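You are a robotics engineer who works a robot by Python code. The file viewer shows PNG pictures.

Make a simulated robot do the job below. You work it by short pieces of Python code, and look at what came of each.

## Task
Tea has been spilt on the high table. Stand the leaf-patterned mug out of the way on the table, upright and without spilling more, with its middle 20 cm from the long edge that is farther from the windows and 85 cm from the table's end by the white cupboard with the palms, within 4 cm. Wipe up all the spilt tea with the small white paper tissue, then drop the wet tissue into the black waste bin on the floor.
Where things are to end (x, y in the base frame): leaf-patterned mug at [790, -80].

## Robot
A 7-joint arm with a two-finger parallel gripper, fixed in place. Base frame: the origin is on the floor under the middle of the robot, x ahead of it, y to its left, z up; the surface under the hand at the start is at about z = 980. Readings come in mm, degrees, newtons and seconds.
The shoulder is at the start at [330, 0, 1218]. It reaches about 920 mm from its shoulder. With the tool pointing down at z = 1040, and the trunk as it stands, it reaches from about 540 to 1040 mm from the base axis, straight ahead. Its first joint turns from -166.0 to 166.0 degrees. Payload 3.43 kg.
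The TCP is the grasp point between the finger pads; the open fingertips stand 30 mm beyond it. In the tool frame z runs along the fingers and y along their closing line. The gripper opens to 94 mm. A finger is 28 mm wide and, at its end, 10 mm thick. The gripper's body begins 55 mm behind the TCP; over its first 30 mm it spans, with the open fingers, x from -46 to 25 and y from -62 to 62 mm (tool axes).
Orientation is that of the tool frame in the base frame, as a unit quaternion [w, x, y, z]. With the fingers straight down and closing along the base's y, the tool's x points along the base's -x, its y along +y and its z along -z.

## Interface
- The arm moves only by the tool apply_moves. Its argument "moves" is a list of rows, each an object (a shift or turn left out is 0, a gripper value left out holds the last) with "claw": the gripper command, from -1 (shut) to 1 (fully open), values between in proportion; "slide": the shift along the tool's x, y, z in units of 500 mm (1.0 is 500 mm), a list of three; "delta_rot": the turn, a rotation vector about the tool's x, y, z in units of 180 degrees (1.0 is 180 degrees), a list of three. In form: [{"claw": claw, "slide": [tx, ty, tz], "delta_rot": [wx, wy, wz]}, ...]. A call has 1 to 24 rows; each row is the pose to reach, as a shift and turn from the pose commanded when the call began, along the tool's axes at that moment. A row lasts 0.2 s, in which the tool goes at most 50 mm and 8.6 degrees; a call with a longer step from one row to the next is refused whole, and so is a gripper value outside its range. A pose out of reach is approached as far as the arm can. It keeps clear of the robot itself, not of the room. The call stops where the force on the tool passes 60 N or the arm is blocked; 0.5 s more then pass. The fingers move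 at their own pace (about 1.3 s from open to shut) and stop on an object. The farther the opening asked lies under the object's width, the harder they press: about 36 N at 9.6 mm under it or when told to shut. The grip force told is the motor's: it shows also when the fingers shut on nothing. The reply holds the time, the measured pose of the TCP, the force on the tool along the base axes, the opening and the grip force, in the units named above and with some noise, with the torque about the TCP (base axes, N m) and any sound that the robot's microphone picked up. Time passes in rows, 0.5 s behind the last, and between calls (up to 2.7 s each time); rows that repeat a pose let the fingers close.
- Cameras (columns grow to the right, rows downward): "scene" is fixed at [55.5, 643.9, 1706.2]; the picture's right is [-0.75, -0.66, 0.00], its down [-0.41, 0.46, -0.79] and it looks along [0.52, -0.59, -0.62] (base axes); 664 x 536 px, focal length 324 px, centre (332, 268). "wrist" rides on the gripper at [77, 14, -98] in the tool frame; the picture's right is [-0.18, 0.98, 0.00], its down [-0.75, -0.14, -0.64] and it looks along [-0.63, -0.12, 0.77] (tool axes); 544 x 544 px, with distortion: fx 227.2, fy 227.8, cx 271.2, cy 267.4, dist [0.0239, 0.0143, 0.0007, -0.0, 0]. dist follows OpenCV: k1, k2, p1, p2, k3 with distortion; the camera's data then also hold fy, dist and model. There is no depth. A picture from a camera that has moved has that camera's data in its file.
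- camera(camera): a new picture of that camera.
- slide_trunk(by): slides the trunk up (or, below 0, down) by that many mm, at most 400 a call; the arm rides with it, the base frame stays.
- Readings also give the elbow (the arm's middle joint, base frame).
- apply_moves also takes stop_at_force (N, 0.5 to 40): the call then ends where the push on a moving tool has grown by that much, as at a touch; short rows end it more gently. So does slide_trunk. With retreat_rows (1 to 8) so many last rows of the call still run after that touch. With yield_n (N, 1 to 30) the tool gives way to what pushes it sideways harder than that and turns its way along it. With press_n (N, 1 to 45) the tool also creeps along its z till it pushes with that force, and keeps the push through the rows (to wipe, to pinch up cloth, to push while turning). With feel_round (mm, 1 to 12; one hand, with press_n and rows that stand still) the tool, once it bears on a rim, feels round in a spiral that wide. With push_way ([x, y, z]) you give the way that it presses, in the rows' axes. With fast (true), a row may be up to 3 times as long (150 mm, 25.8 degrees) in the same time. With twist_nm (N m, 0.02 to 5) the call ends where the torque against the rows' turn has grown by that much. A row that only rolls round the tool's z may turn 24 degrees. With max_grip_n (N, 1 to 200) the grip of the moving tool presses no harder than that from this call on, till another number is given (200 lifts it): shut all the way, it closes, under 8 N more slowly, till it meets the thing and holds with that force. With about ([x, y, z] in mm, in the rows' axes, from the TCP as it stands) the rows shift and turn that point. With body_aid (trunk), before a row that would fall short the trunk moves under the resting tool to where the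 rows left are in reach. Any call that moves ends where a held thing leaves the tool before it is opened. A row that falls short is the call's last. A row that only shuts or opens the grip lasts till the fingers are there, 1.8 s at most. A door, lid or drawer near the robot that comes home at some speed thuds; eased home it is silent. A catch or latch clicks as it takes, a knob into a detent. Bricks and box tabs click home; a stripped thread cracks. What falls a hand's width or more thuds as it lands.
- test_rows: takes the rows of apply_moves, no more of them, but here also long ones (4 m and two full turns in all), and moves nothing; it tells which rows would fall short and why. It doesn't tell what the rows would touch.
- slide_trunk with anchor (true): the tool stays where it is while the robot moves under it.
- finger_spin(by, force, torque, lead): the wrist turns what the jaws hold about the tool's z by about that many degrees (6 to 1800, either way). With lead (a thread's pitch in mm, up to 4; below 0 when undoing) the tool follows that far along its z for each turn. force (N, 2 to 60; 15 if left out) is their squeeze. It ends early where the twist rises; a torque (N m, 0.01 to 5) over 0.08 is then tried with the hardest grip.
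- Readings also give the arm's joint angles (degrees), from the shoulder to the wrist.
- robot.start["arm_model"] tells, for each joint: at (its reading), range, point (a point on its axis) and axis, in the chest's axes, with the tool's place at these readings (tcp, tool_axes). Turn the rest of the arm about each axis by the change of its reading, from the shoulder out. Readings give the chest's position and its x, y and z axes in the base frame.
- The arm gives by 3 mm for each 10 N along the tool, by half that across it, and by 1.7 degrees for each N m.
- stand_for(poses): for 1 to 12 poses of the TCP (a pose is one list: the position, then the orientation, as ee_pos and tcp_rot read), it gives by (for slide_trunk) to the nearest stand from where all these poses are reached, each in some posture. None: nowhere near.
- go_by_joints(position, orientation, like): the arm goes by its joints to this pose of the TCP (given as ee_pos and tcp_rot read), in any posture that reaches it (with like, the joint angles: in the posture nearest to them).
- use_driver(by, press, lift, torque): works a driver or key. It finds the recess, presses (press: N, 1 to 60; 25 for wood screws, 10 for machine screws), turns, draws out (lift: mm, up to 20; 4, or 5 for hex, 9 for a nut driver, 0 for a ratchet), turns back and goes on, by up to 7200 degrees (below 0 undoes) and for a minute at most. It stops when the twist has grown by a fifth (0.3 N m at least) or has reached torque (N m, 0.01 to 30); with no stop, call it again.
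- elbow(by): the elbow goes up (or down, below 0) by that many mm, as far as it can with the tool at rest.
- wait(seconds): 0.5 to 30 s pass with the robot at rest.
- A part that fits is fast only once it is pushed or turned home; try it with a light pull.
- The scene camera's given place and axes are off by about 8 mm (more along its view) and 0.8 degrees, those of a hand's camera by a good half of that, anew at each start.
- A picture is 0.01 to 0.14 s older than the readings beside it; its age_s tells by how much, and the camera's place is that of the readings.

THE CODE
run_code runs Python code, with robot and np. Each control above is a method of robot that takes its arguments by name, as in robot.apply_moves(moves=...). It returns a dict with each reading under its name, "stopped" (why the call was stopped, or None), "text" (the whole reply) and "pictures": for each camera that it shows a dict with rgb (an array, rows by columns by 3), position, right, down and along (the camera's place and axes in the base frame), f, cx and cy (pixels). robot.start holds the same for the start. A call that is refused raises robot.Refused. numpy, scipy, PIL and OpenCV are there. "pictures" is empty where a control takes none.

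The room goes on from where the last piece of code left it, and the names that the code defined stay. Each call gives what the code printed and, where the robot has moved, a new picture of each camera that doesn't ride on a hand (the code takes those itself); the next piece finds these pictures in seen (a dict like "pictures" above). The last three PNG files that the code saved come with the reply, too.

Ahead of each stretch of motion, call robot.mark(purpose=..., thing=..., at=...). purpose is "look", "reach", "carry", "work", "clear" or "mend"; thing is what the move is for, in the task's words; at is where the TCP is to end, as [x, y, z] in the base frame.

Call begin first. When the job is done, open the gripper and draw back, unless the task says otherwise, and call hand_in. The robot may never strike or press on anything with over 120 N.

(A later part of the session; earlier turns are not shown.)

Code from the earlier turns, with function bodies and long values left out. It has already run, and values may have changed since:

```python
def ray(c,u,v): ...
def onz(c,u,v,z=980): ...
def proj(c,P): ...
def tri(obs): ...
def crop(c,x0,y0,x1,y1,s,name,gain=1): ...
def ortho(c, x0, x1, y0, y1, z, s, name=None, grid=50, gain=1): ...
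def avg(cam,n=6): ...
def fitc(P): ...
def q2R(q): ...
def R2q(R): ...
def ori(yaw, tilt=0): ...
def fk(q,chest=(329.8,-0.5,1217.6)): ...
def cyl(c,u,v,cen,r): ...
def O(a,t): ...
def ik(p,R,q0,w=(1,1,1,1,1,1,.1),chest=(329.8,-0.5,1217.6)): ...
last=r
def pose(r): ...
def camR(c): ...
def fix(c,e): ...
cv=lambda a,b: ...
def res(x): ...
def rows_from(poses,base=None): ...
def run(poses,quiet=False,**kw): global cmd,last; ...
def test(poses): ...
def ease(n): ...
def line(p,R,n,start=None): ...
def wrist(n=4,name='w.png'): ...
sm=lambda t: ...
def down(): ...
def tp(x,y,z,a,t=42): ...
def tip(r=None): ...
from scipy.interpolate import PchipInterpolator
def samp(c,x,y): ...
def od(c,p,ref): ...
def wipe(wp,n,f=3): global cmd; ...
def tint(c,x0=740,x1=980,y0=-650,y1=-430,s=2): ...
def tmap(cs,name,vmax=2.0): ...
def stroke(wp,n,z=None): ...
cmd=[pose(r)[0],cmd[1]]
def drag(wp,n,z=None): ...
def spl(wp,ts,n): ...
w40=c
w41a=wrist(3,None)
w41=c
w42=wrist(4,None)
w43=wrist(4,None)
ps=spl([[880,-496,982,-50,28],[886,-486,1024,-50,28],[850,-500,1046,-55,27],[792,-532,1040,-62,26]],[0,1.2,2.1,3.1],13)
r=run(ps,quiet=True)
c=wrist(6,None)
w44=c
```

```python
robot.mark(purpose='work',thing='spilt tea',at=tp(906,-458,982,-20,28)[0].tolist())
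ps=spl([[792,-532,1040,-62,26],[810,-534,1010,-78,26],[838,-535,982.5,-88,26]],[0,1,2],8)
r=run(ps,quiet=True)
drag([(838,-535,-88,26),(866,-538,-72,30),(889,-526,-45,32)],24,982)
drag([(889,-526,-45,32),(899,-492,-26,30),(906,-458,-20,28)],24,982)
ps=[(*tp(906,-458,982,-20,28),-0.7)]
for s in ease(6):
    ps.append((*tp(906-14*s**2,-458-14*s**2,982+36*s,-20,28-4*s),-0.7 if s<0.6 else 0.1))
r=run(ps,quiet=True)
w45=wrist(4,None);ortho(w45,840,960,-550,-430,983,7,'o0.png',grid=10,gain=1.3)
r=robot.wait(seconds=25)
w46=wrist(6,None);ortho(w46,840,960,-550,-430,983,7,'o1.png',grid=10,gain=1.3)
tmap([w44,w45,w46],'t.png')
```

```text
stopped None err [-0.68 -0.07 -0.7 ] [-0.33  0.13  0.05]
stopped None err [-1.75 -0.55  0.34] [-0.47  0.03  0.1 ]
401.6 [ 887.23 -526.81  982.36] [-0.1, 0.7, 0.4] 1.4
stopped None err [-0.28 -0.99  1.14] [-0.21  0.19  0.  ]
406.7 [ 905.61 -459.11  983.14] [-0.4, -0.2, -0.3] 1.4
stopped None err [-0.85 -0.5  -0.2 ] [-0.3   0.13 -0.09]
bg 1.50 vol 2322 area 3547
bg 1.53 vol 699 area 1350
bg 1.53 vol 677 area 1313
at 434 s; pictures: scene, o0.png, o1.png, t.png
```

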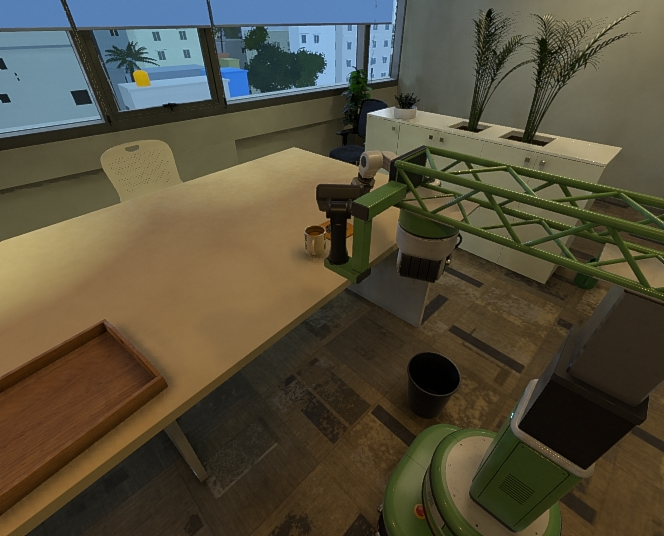

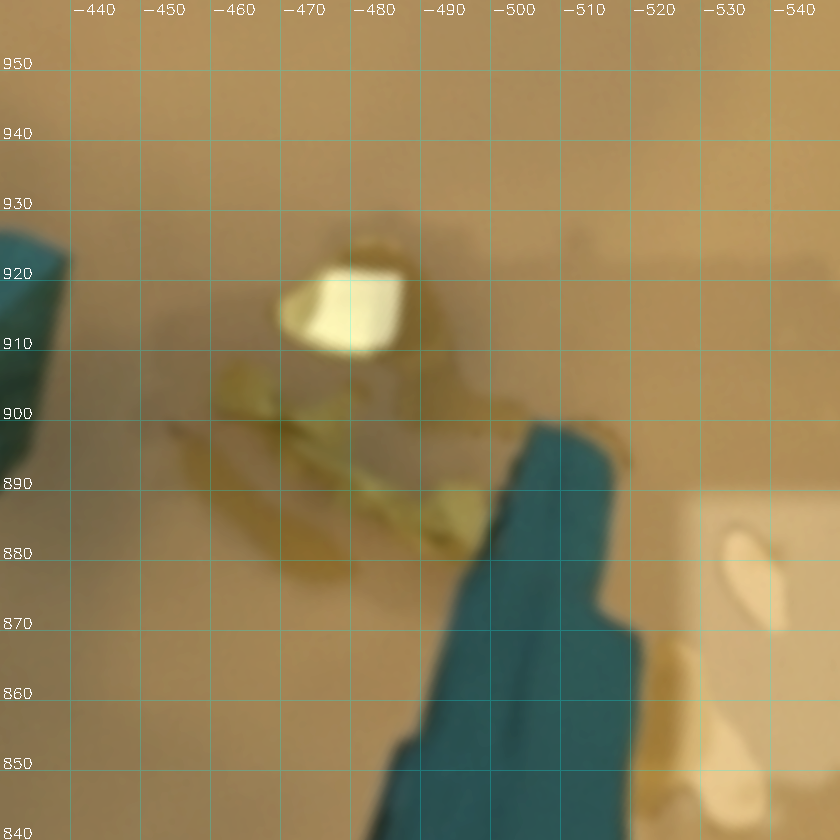

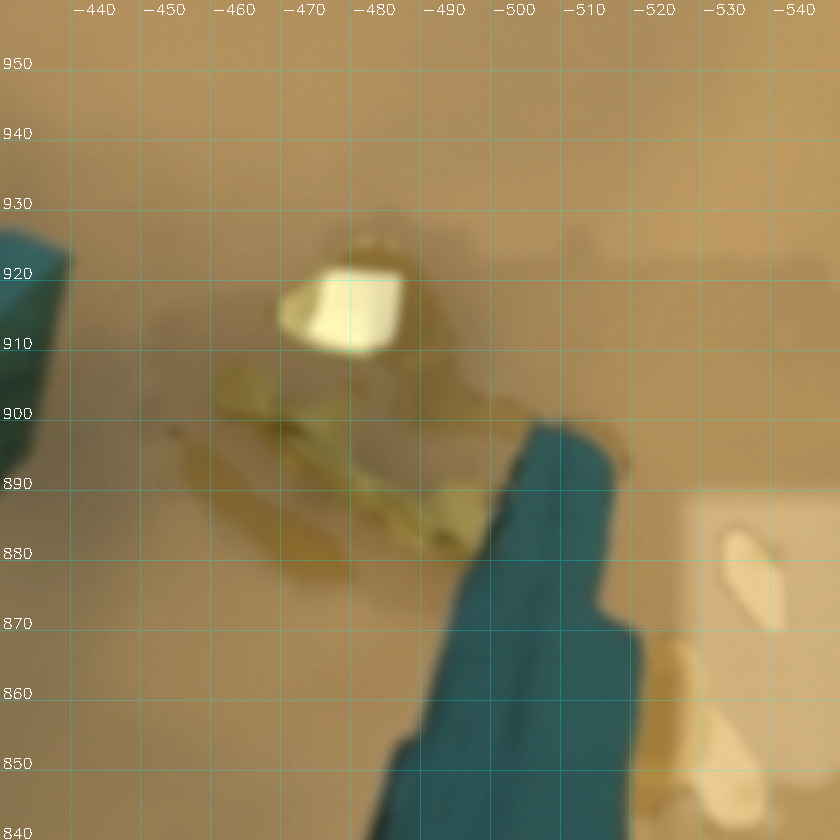

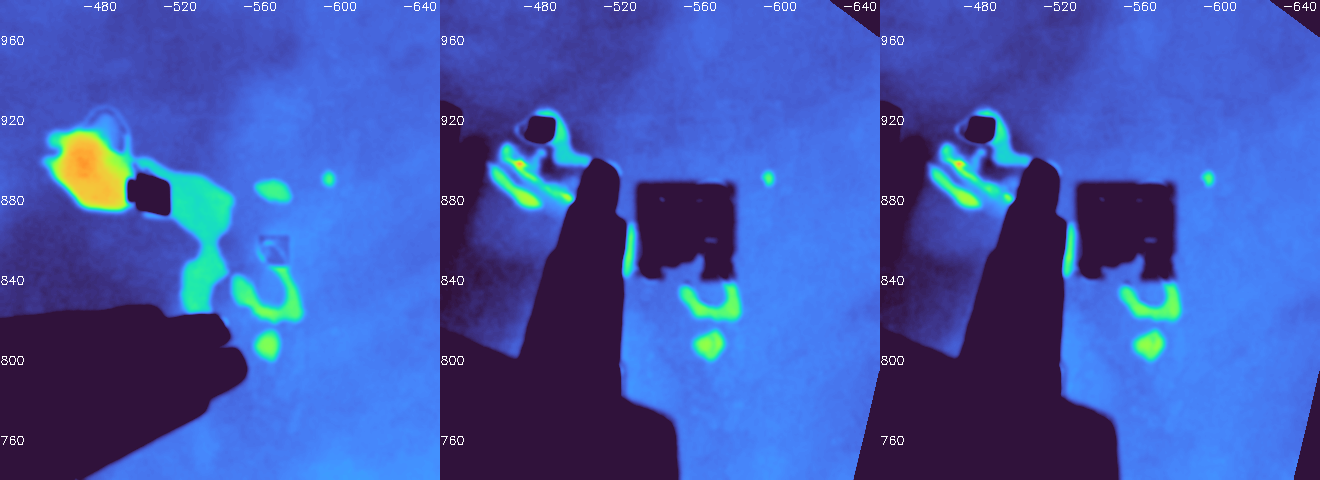

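```python
c=wrist(10);w46=c
crop(c,190,170,370,330,7,'c0.png',1.7)
s1=avg('scene',4);crop(s1,290,150,430,280,8,'c2.png',1.3)
print(last['grip_width'],tip())
```

```text
51.5 [ 891.07 -472.67 1017.8 ]
at 434 s; pictures: w.png, c0.png, c2.png
```

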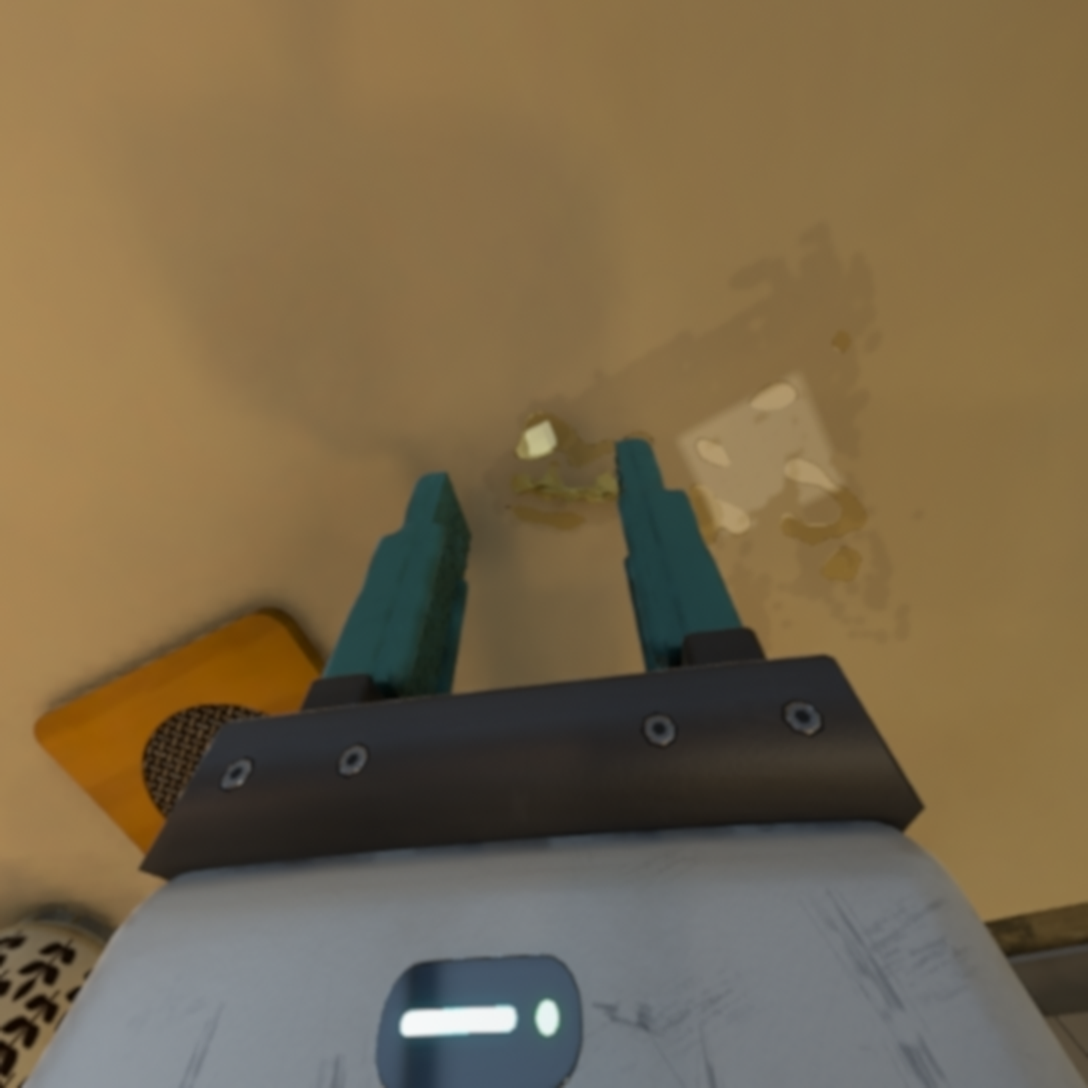

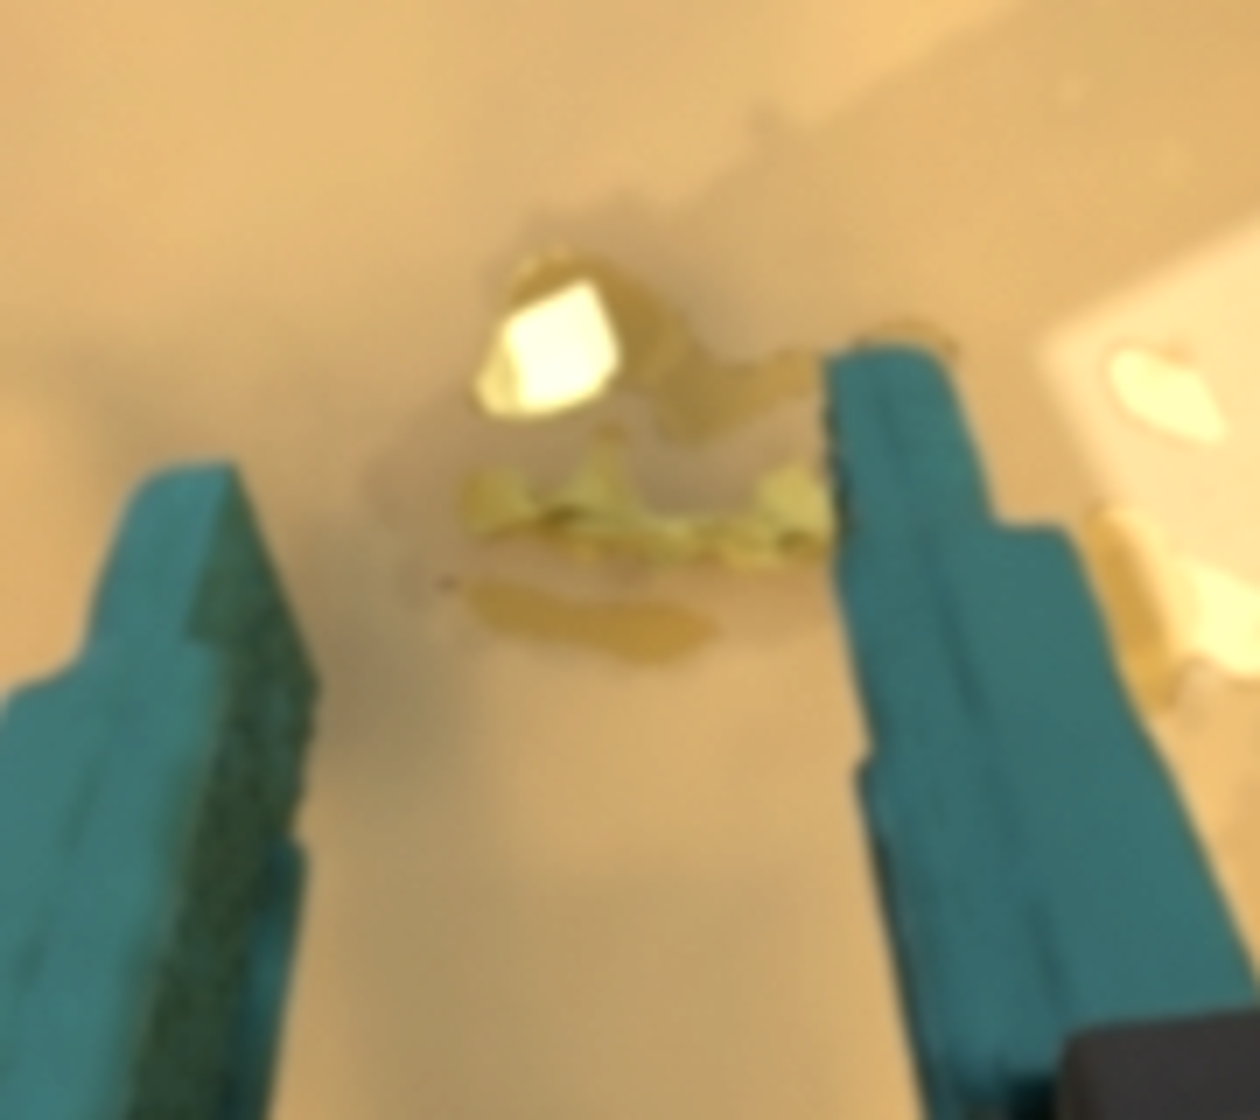

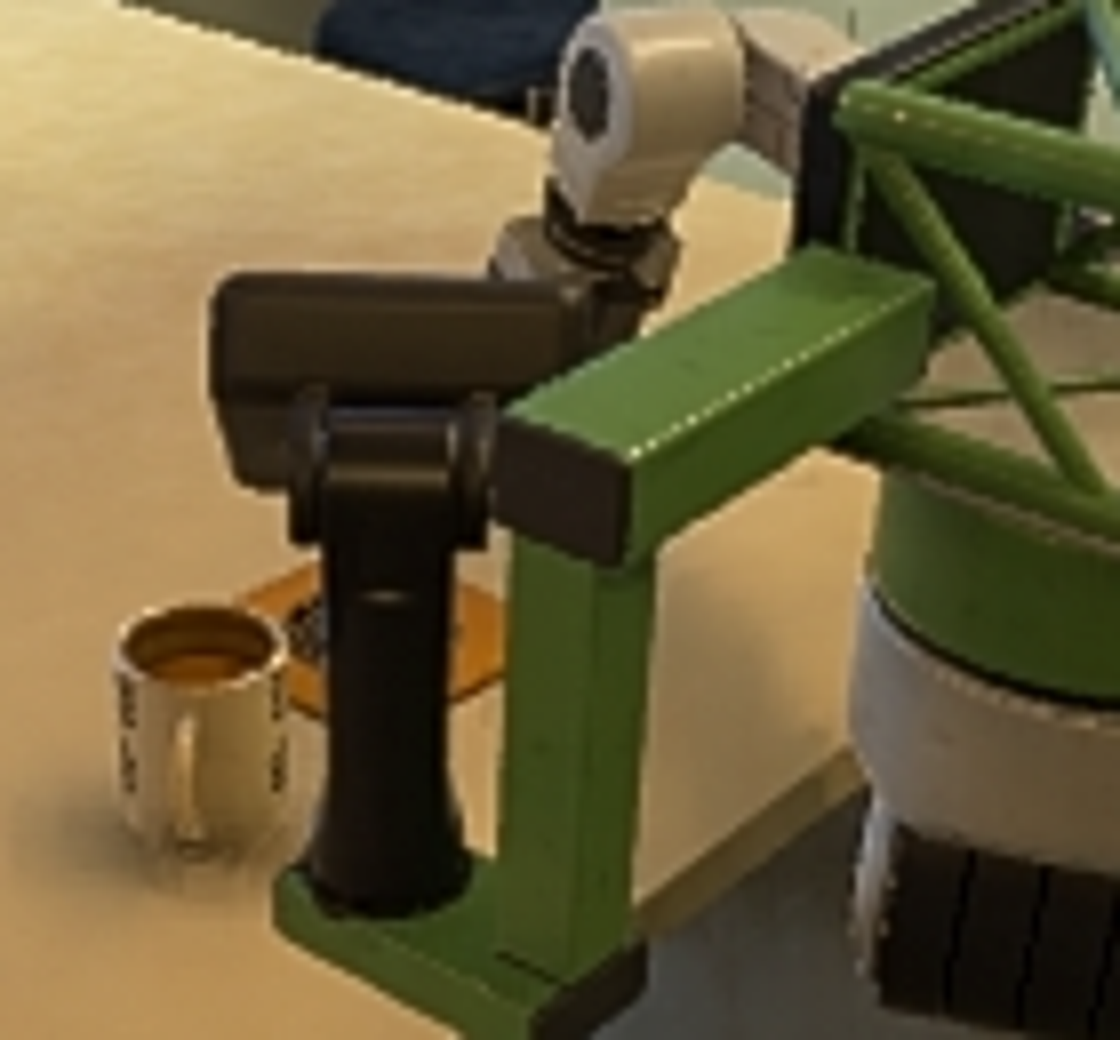

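```python
robot.mark(purpose='reach',thing='wet tissue',at=tp(903,-464,980.5,-85,34)[0].tolist())
cmd=[pose(last)[0],cmd[1]]
t0=tip()
ps=[]
for t in np.arange(1,15)/14:
    s=sm(t/0.9);sz=sm((t-0.25)/0.75)
    ps.append((*tp(t0[0]+(903-t0[0])*s,t0[1]+(-463.5-t0[1])*s,t0[2]+(982-t0[2])*sz,-20-65*s,24+10*s),-0.45))
test(ps)
r=run(ps,quiet=True);print(tip(),r['wrist_force'],r['grip_width'])
w47=wrist(6);ortho(w47,840,960,-550,-430,982,7,'o1.png',grid=10,gain=1.4)
```

```text
every row is in reach
stopped None err [ 0.75 -1.65  0.1 ] [-0.16  0.17  0.28]
[ 903.68 -465.24  982.11] [-0.5, 0.0, -0.3] 24.6
at 437 s; pictures: scene, w.png, o1.png
```

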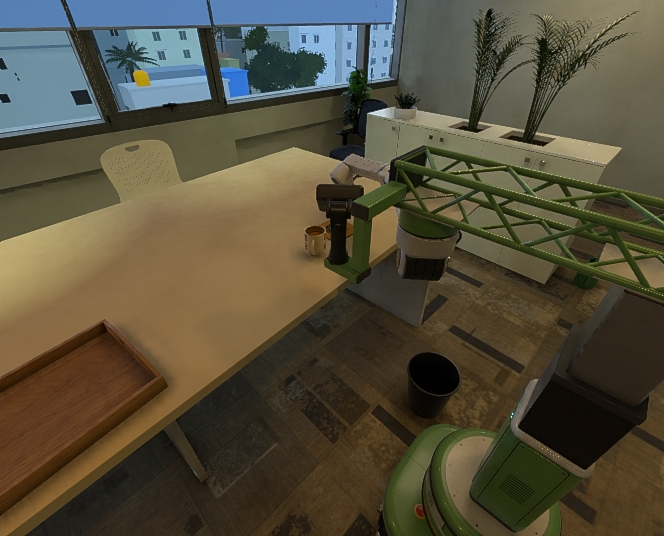

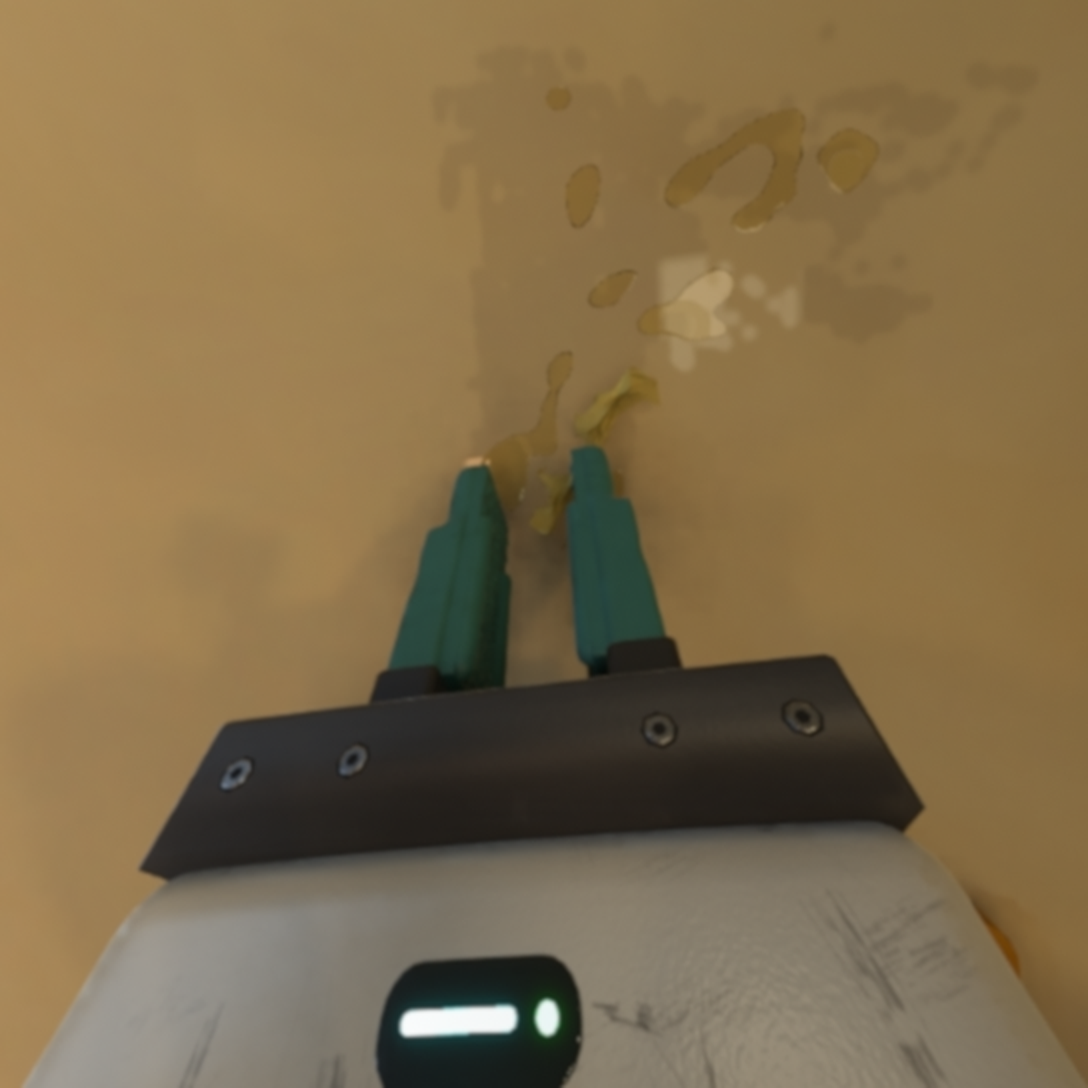

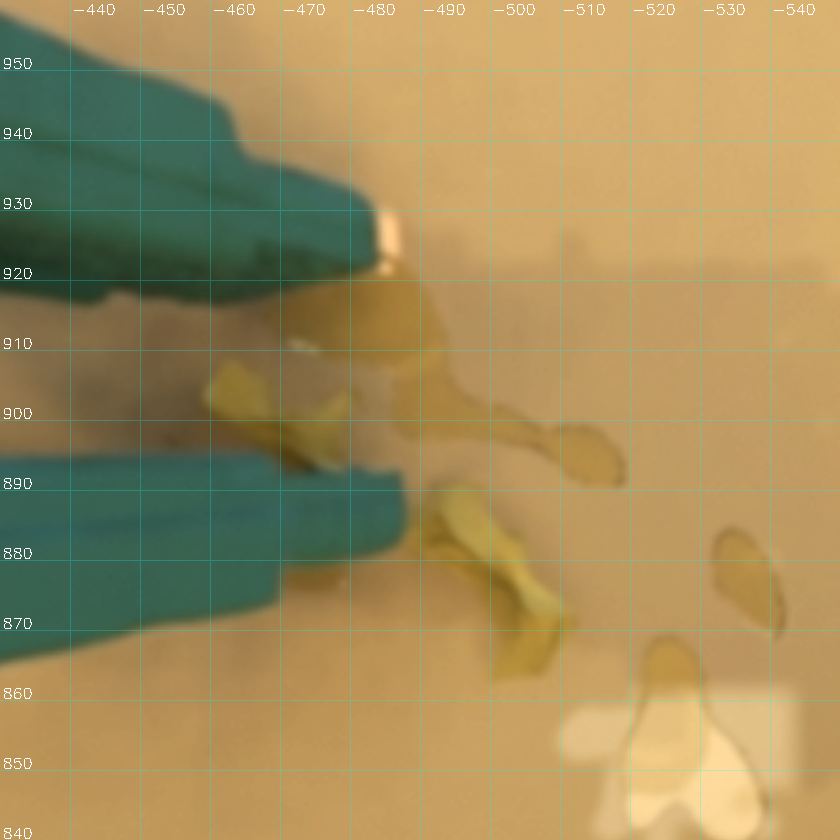

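```python
P,R=tp(902.5,-463,980.6,-85,34)
r=run([(P,R),(P,R,-0.7),(P,R,-0.985)],quiet=True,max_grip_n=2);print(tip(),r['wrist_force'],r['grip_width'],r['finger_force'])
w48=wrist(3,None);ortho(w48,840,960,-550,-430,982,7,'o0.png',grid=10,gain=1.4)
robot.mark(purpose='carry',thing='wet tissue',at=tp(885,-480,1030,-80,30)[0].tolist())
ps=spl([[902.5,-463,980.6,-85,34],[898,-467,1003,-84,33],[888,-478,1025,-80,31]],[0,1,2],7)
r=run(ps,quiet=True);print(tip(),r['wrist_force'],r['grip_width'],r['finger_force'])
w49=wrist(3);ortho(w49,720,960,-660,-420,980,4,'o1.png',grid=20,gain=1.2)
```

```text
stopped None err [ 0.15 -0.55  1.3 ] [-0.11  0.27  0.34]
[ 902.53 -463.61  981.91] [-0.6, -0.1, -0.2] 2.1 2.7
stopped None err [-0.8  -2.5   0.47] [-0.57 -0.01  0.18]
[ 887.21 -480.82 1025.51] [-0.7, 0.2, 0.1] 2.1 2.0
at 442 s; pictures: scene, o0.png, w.png, o1.png
```

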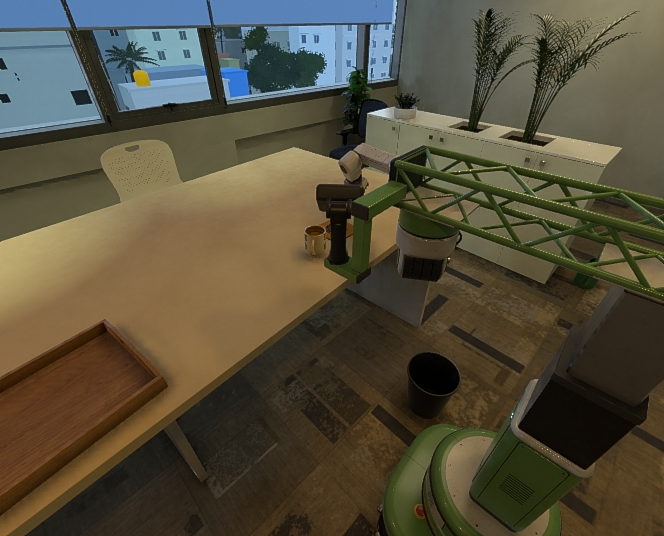

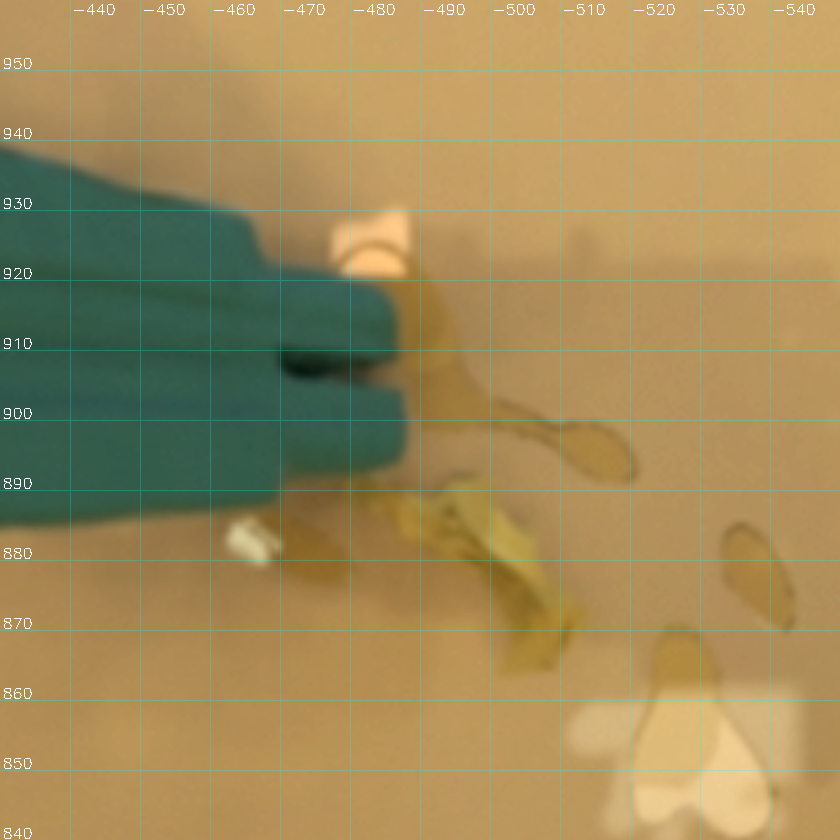

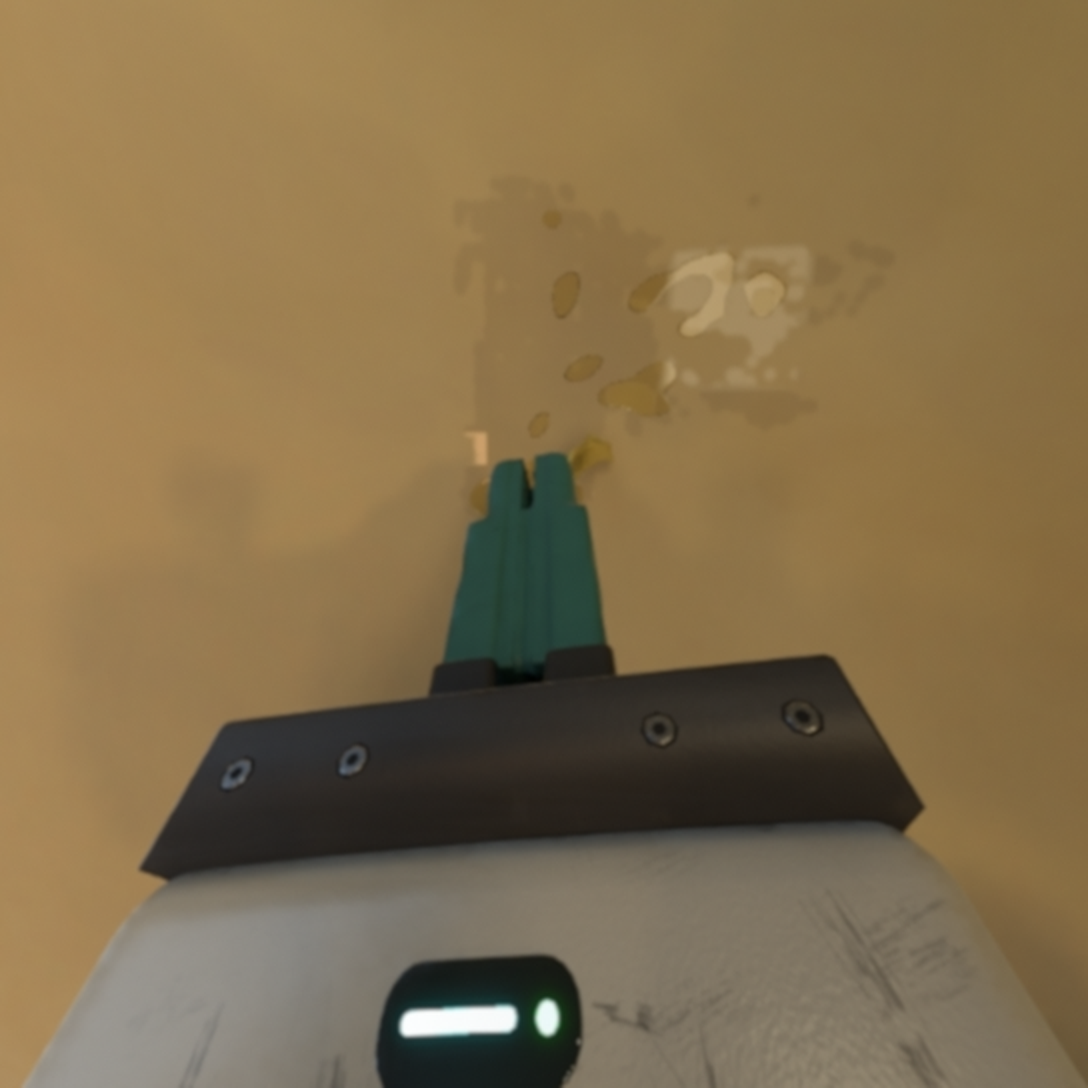

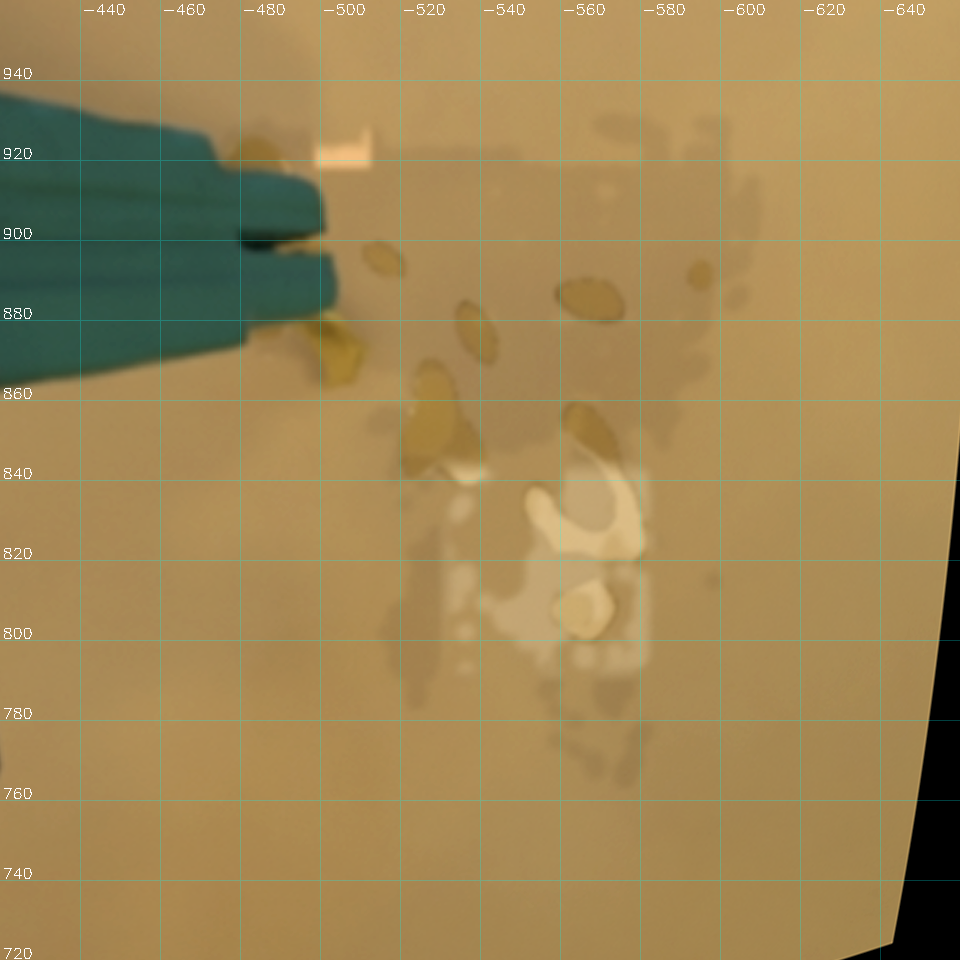

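```python
robot.mark(purpose='carry',thing='wet tissue',at=tp(790,-532,1075,-62,26)[0].tolist())
ps=spl([[888,-478,1025,-80,31],[872,-492,1064,-76,30],[790,-532,1075,-62,26]],[0,1,2.2],11)
r=run(ps,quiet=True);print(tip(),r['wrist_force'],r['grip_width'],r['finger_force'])
w50=wrist(6);ortho(w50,720,960,-660,-420,980,4,'o1.png',grid=20,gain=1.2)
tmap([w44,w47,w50],'t.png')
```

```text
stopped None err [ 0.37  0.3  -0.1 ] [-0.25  0.15  0.18]
[ 790.28 -531.84 1074.9 ] [0.3, -0.2, 0.4] 2.1 2.0
bg 1.50 vol 2322 area 3547
bg 1.53 vol 1266 area 2203
bg 1.49 vol 1930 area 2915
at 448 s; pictures: scene, w.png, o1.png, t.png
```

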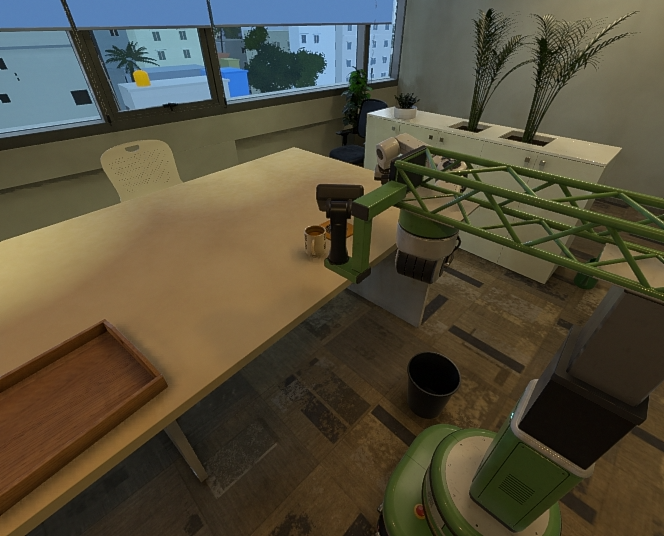

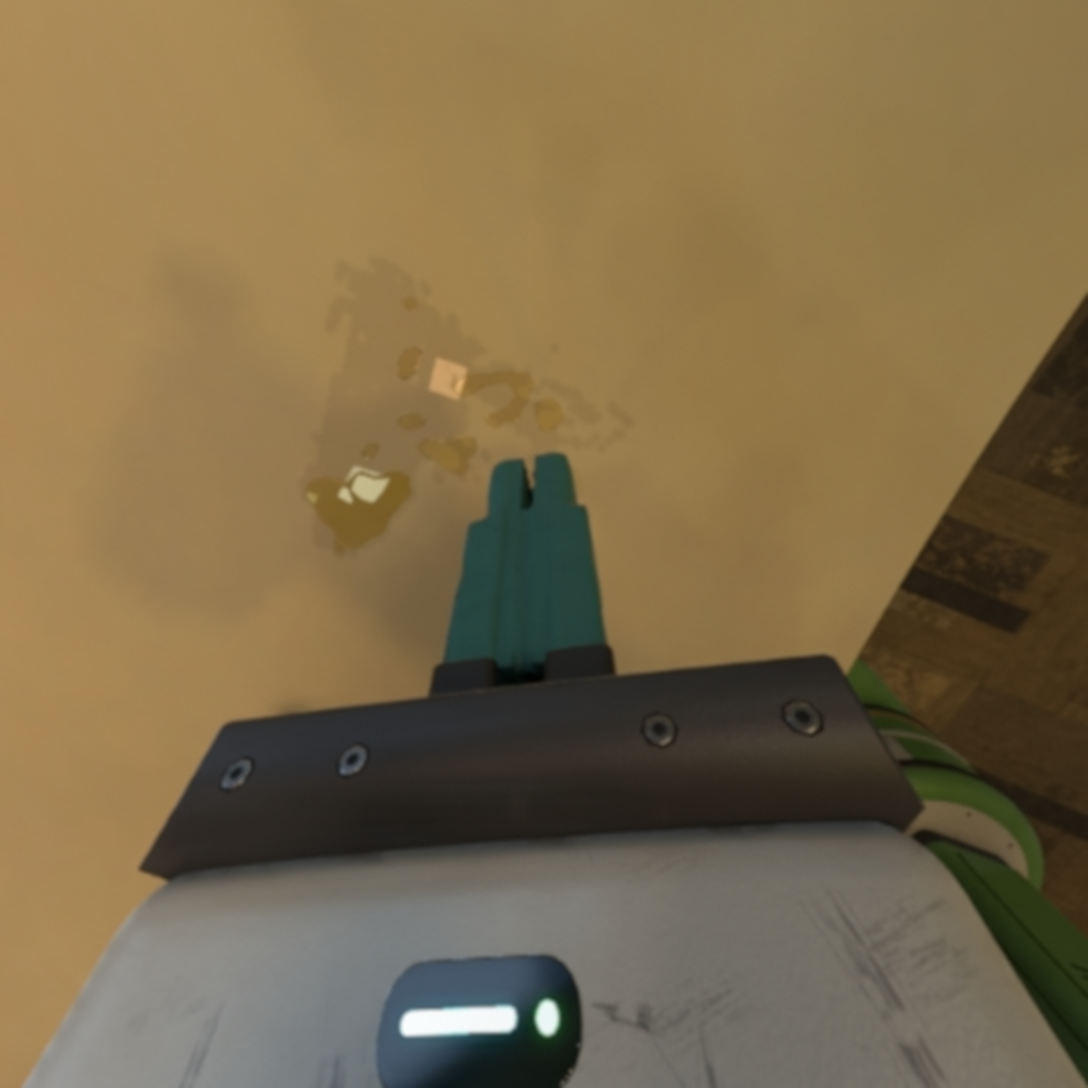

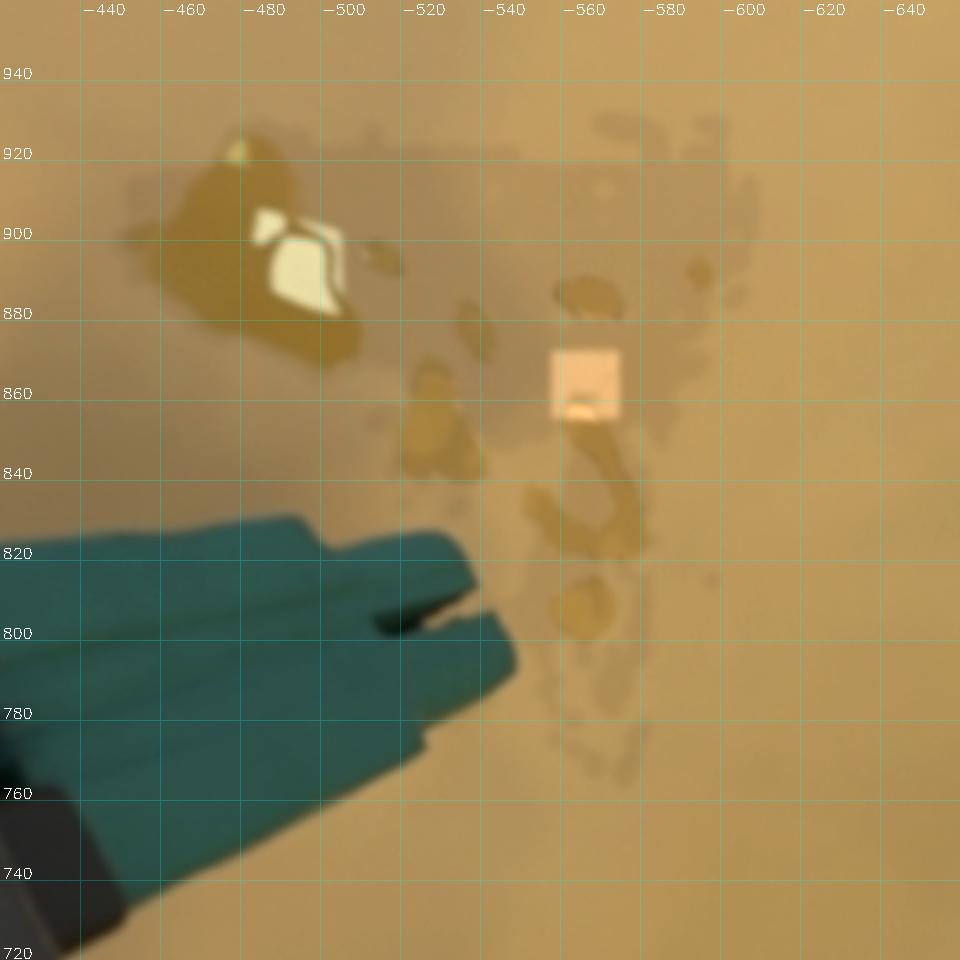

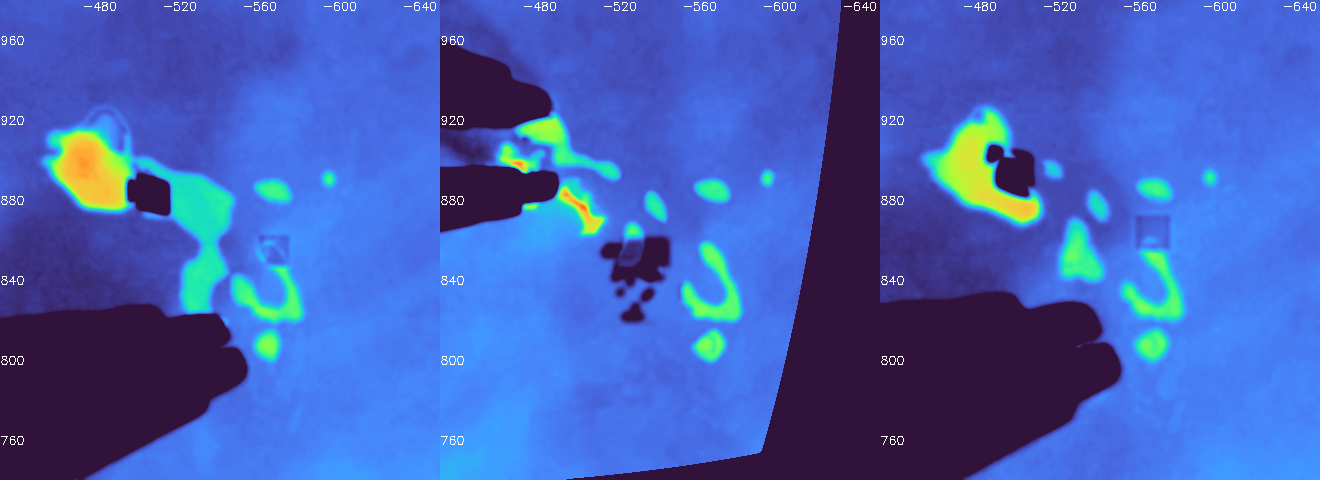

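```python
robot.mark(purpose='work',thing='spilt tea',at=tp(890,-478,982,-45,20)[0].tolist())
ps=spl([[790,-532,1075,-62,26],[865,-500,1072,-50,23],[897,-486,1045,-45,21],[894,-482,1008,-45,20],[888,-476,985,-45,20]],[0,1,2,2.9,4],17)
test(ps)
r=run(ps,quiet=True);print(tip(),r['wrist_force'],r['grip_width'],r['finger_force'])
w51=wrist(2,None);ortho(w51,840,960,-550,-430,982,7,'o0.png',grid=10,gain=1.4)
ps=[]
for i in range(1,25):
    rad=9*min(1,i/5,(25-i)/4);th=2*np.pi*i/14
    ps.append(tp(888+rad*np.cos(th),-476+rad*np.sin(th),985,-45,20))
r=run(ps,quiet=True,press_n=5,push_way=down());print(tip(),r['wrist_force'],r['grip_width'],r['finger_force'])
cmd=[np.r_[cmd[0][:2],pose(r)[0][2]],cmd[1]]
w52=wrist(3);ortho(w52,840,960,-550,-430,982,7,'o1.png',grid=10,gain=1.4)
```

```text
every row is in reach
stopped None err [ 0.05 -0.85  0.12] [-0.14  0.26  0.31]
[ 887.89 -476.95  985.13] [0.3, -0.3, -0.4] 2.1 2.6
stopped None err [-2.45  1.04 -4.98] [-0.08  0.36  0.2 ]
[ 884.84 -477.21  980.03] [-3.4, -0.1, 6.1] 2.1 2.6
at 458 s; pictures: scene, o0.png, w.png, o1.png
```

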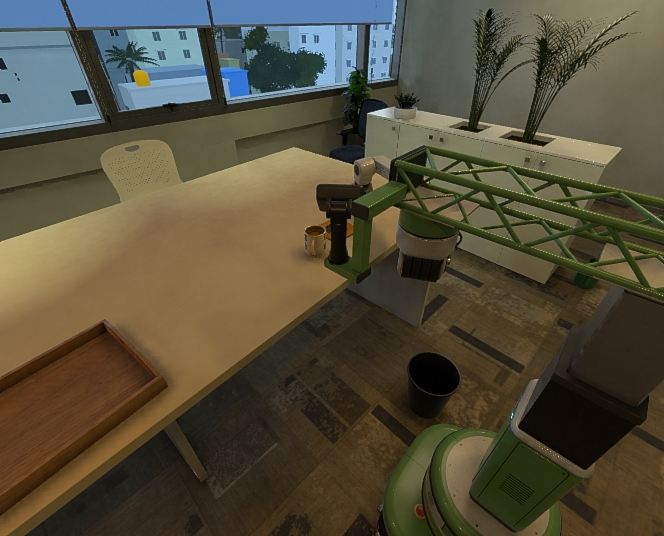

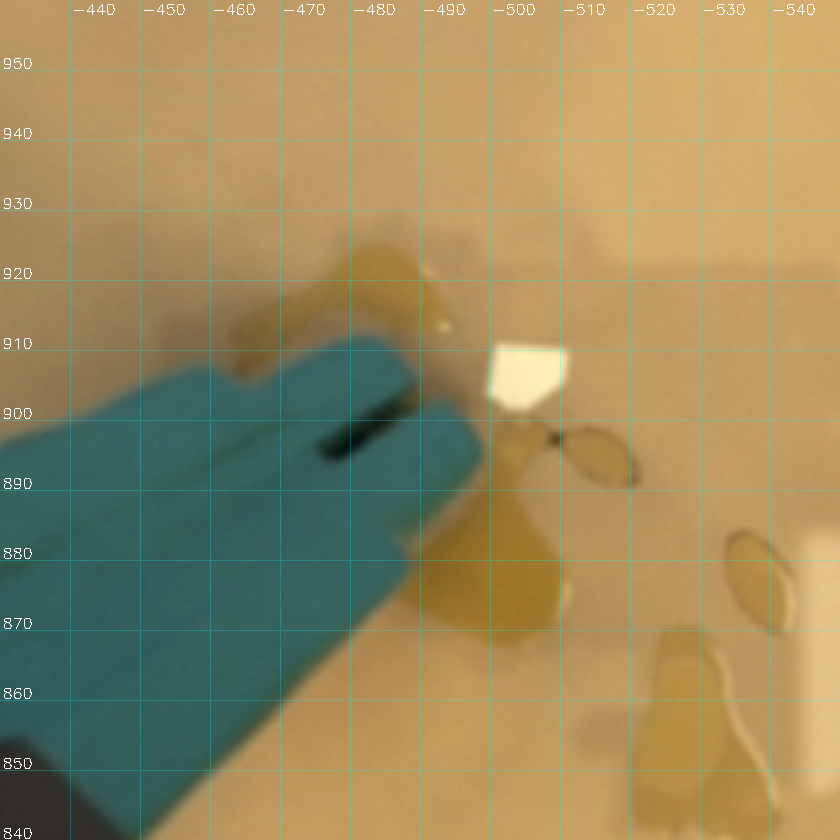

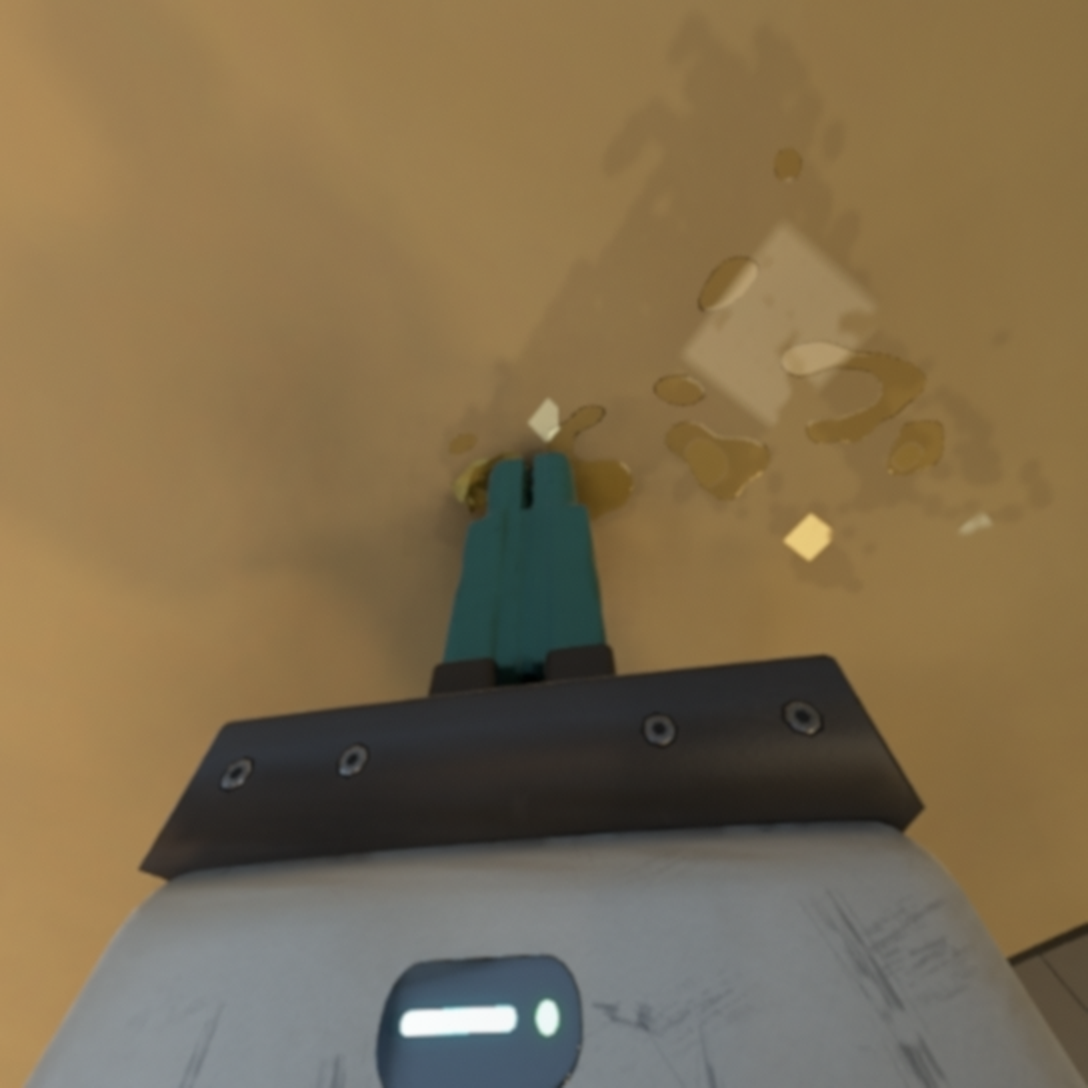

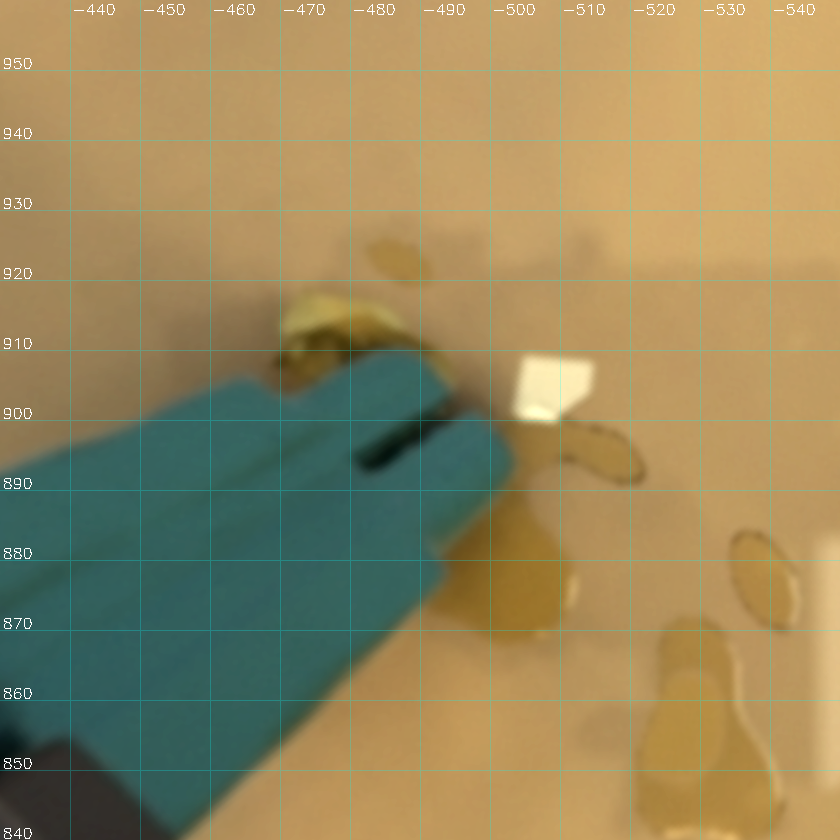

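```python
cmd=[pose(last)[0],cmd[1]]
t0=tip()
robot.mark(purpose='carry',thing='wet tissue',at=tp(790,-532,1075,-62,26)[0].tolist())
f=PchipInterpolator([0,1,2,3,4,4.2],np.array([[*t0,-45,20],[t0[0]+2,t0[1],988,-45,20],[894,-481,1025,-46,21],[875,-494,1070,-52,23],[793,-531,1075,-62,26],[790,-532,1075,-62,26]],float))
ps=[tp(*f(s)) for s in np.linspace(0,4.2,22)[1:]]
r=run(ps,quiet=True);print(tip(),r['wrist_force'],r['grip_width'],r['finger_force'])
w53=wrist(6);ortho(w53,720,960,-660,-420,980,4,'o1.png',grid=20,gain=1.2)
tmap([w44,w50,w53],'t.png')
```

```text
stopped None err [ 2.67 -0.9  -3.7 ] [-0.26  0.29  0.05]
[ 792.5  -533.05 1071.3 ] [-0.8, 0.5, -1.0] 2.1 2.0
bg 1.50 vol 2322 area 3547
bg 1.49 vol 1930 area 2915
bg 1.50 vol 2318 area 3378
at 465 s; pictures: scene, w.png, o1.png, t.png
```

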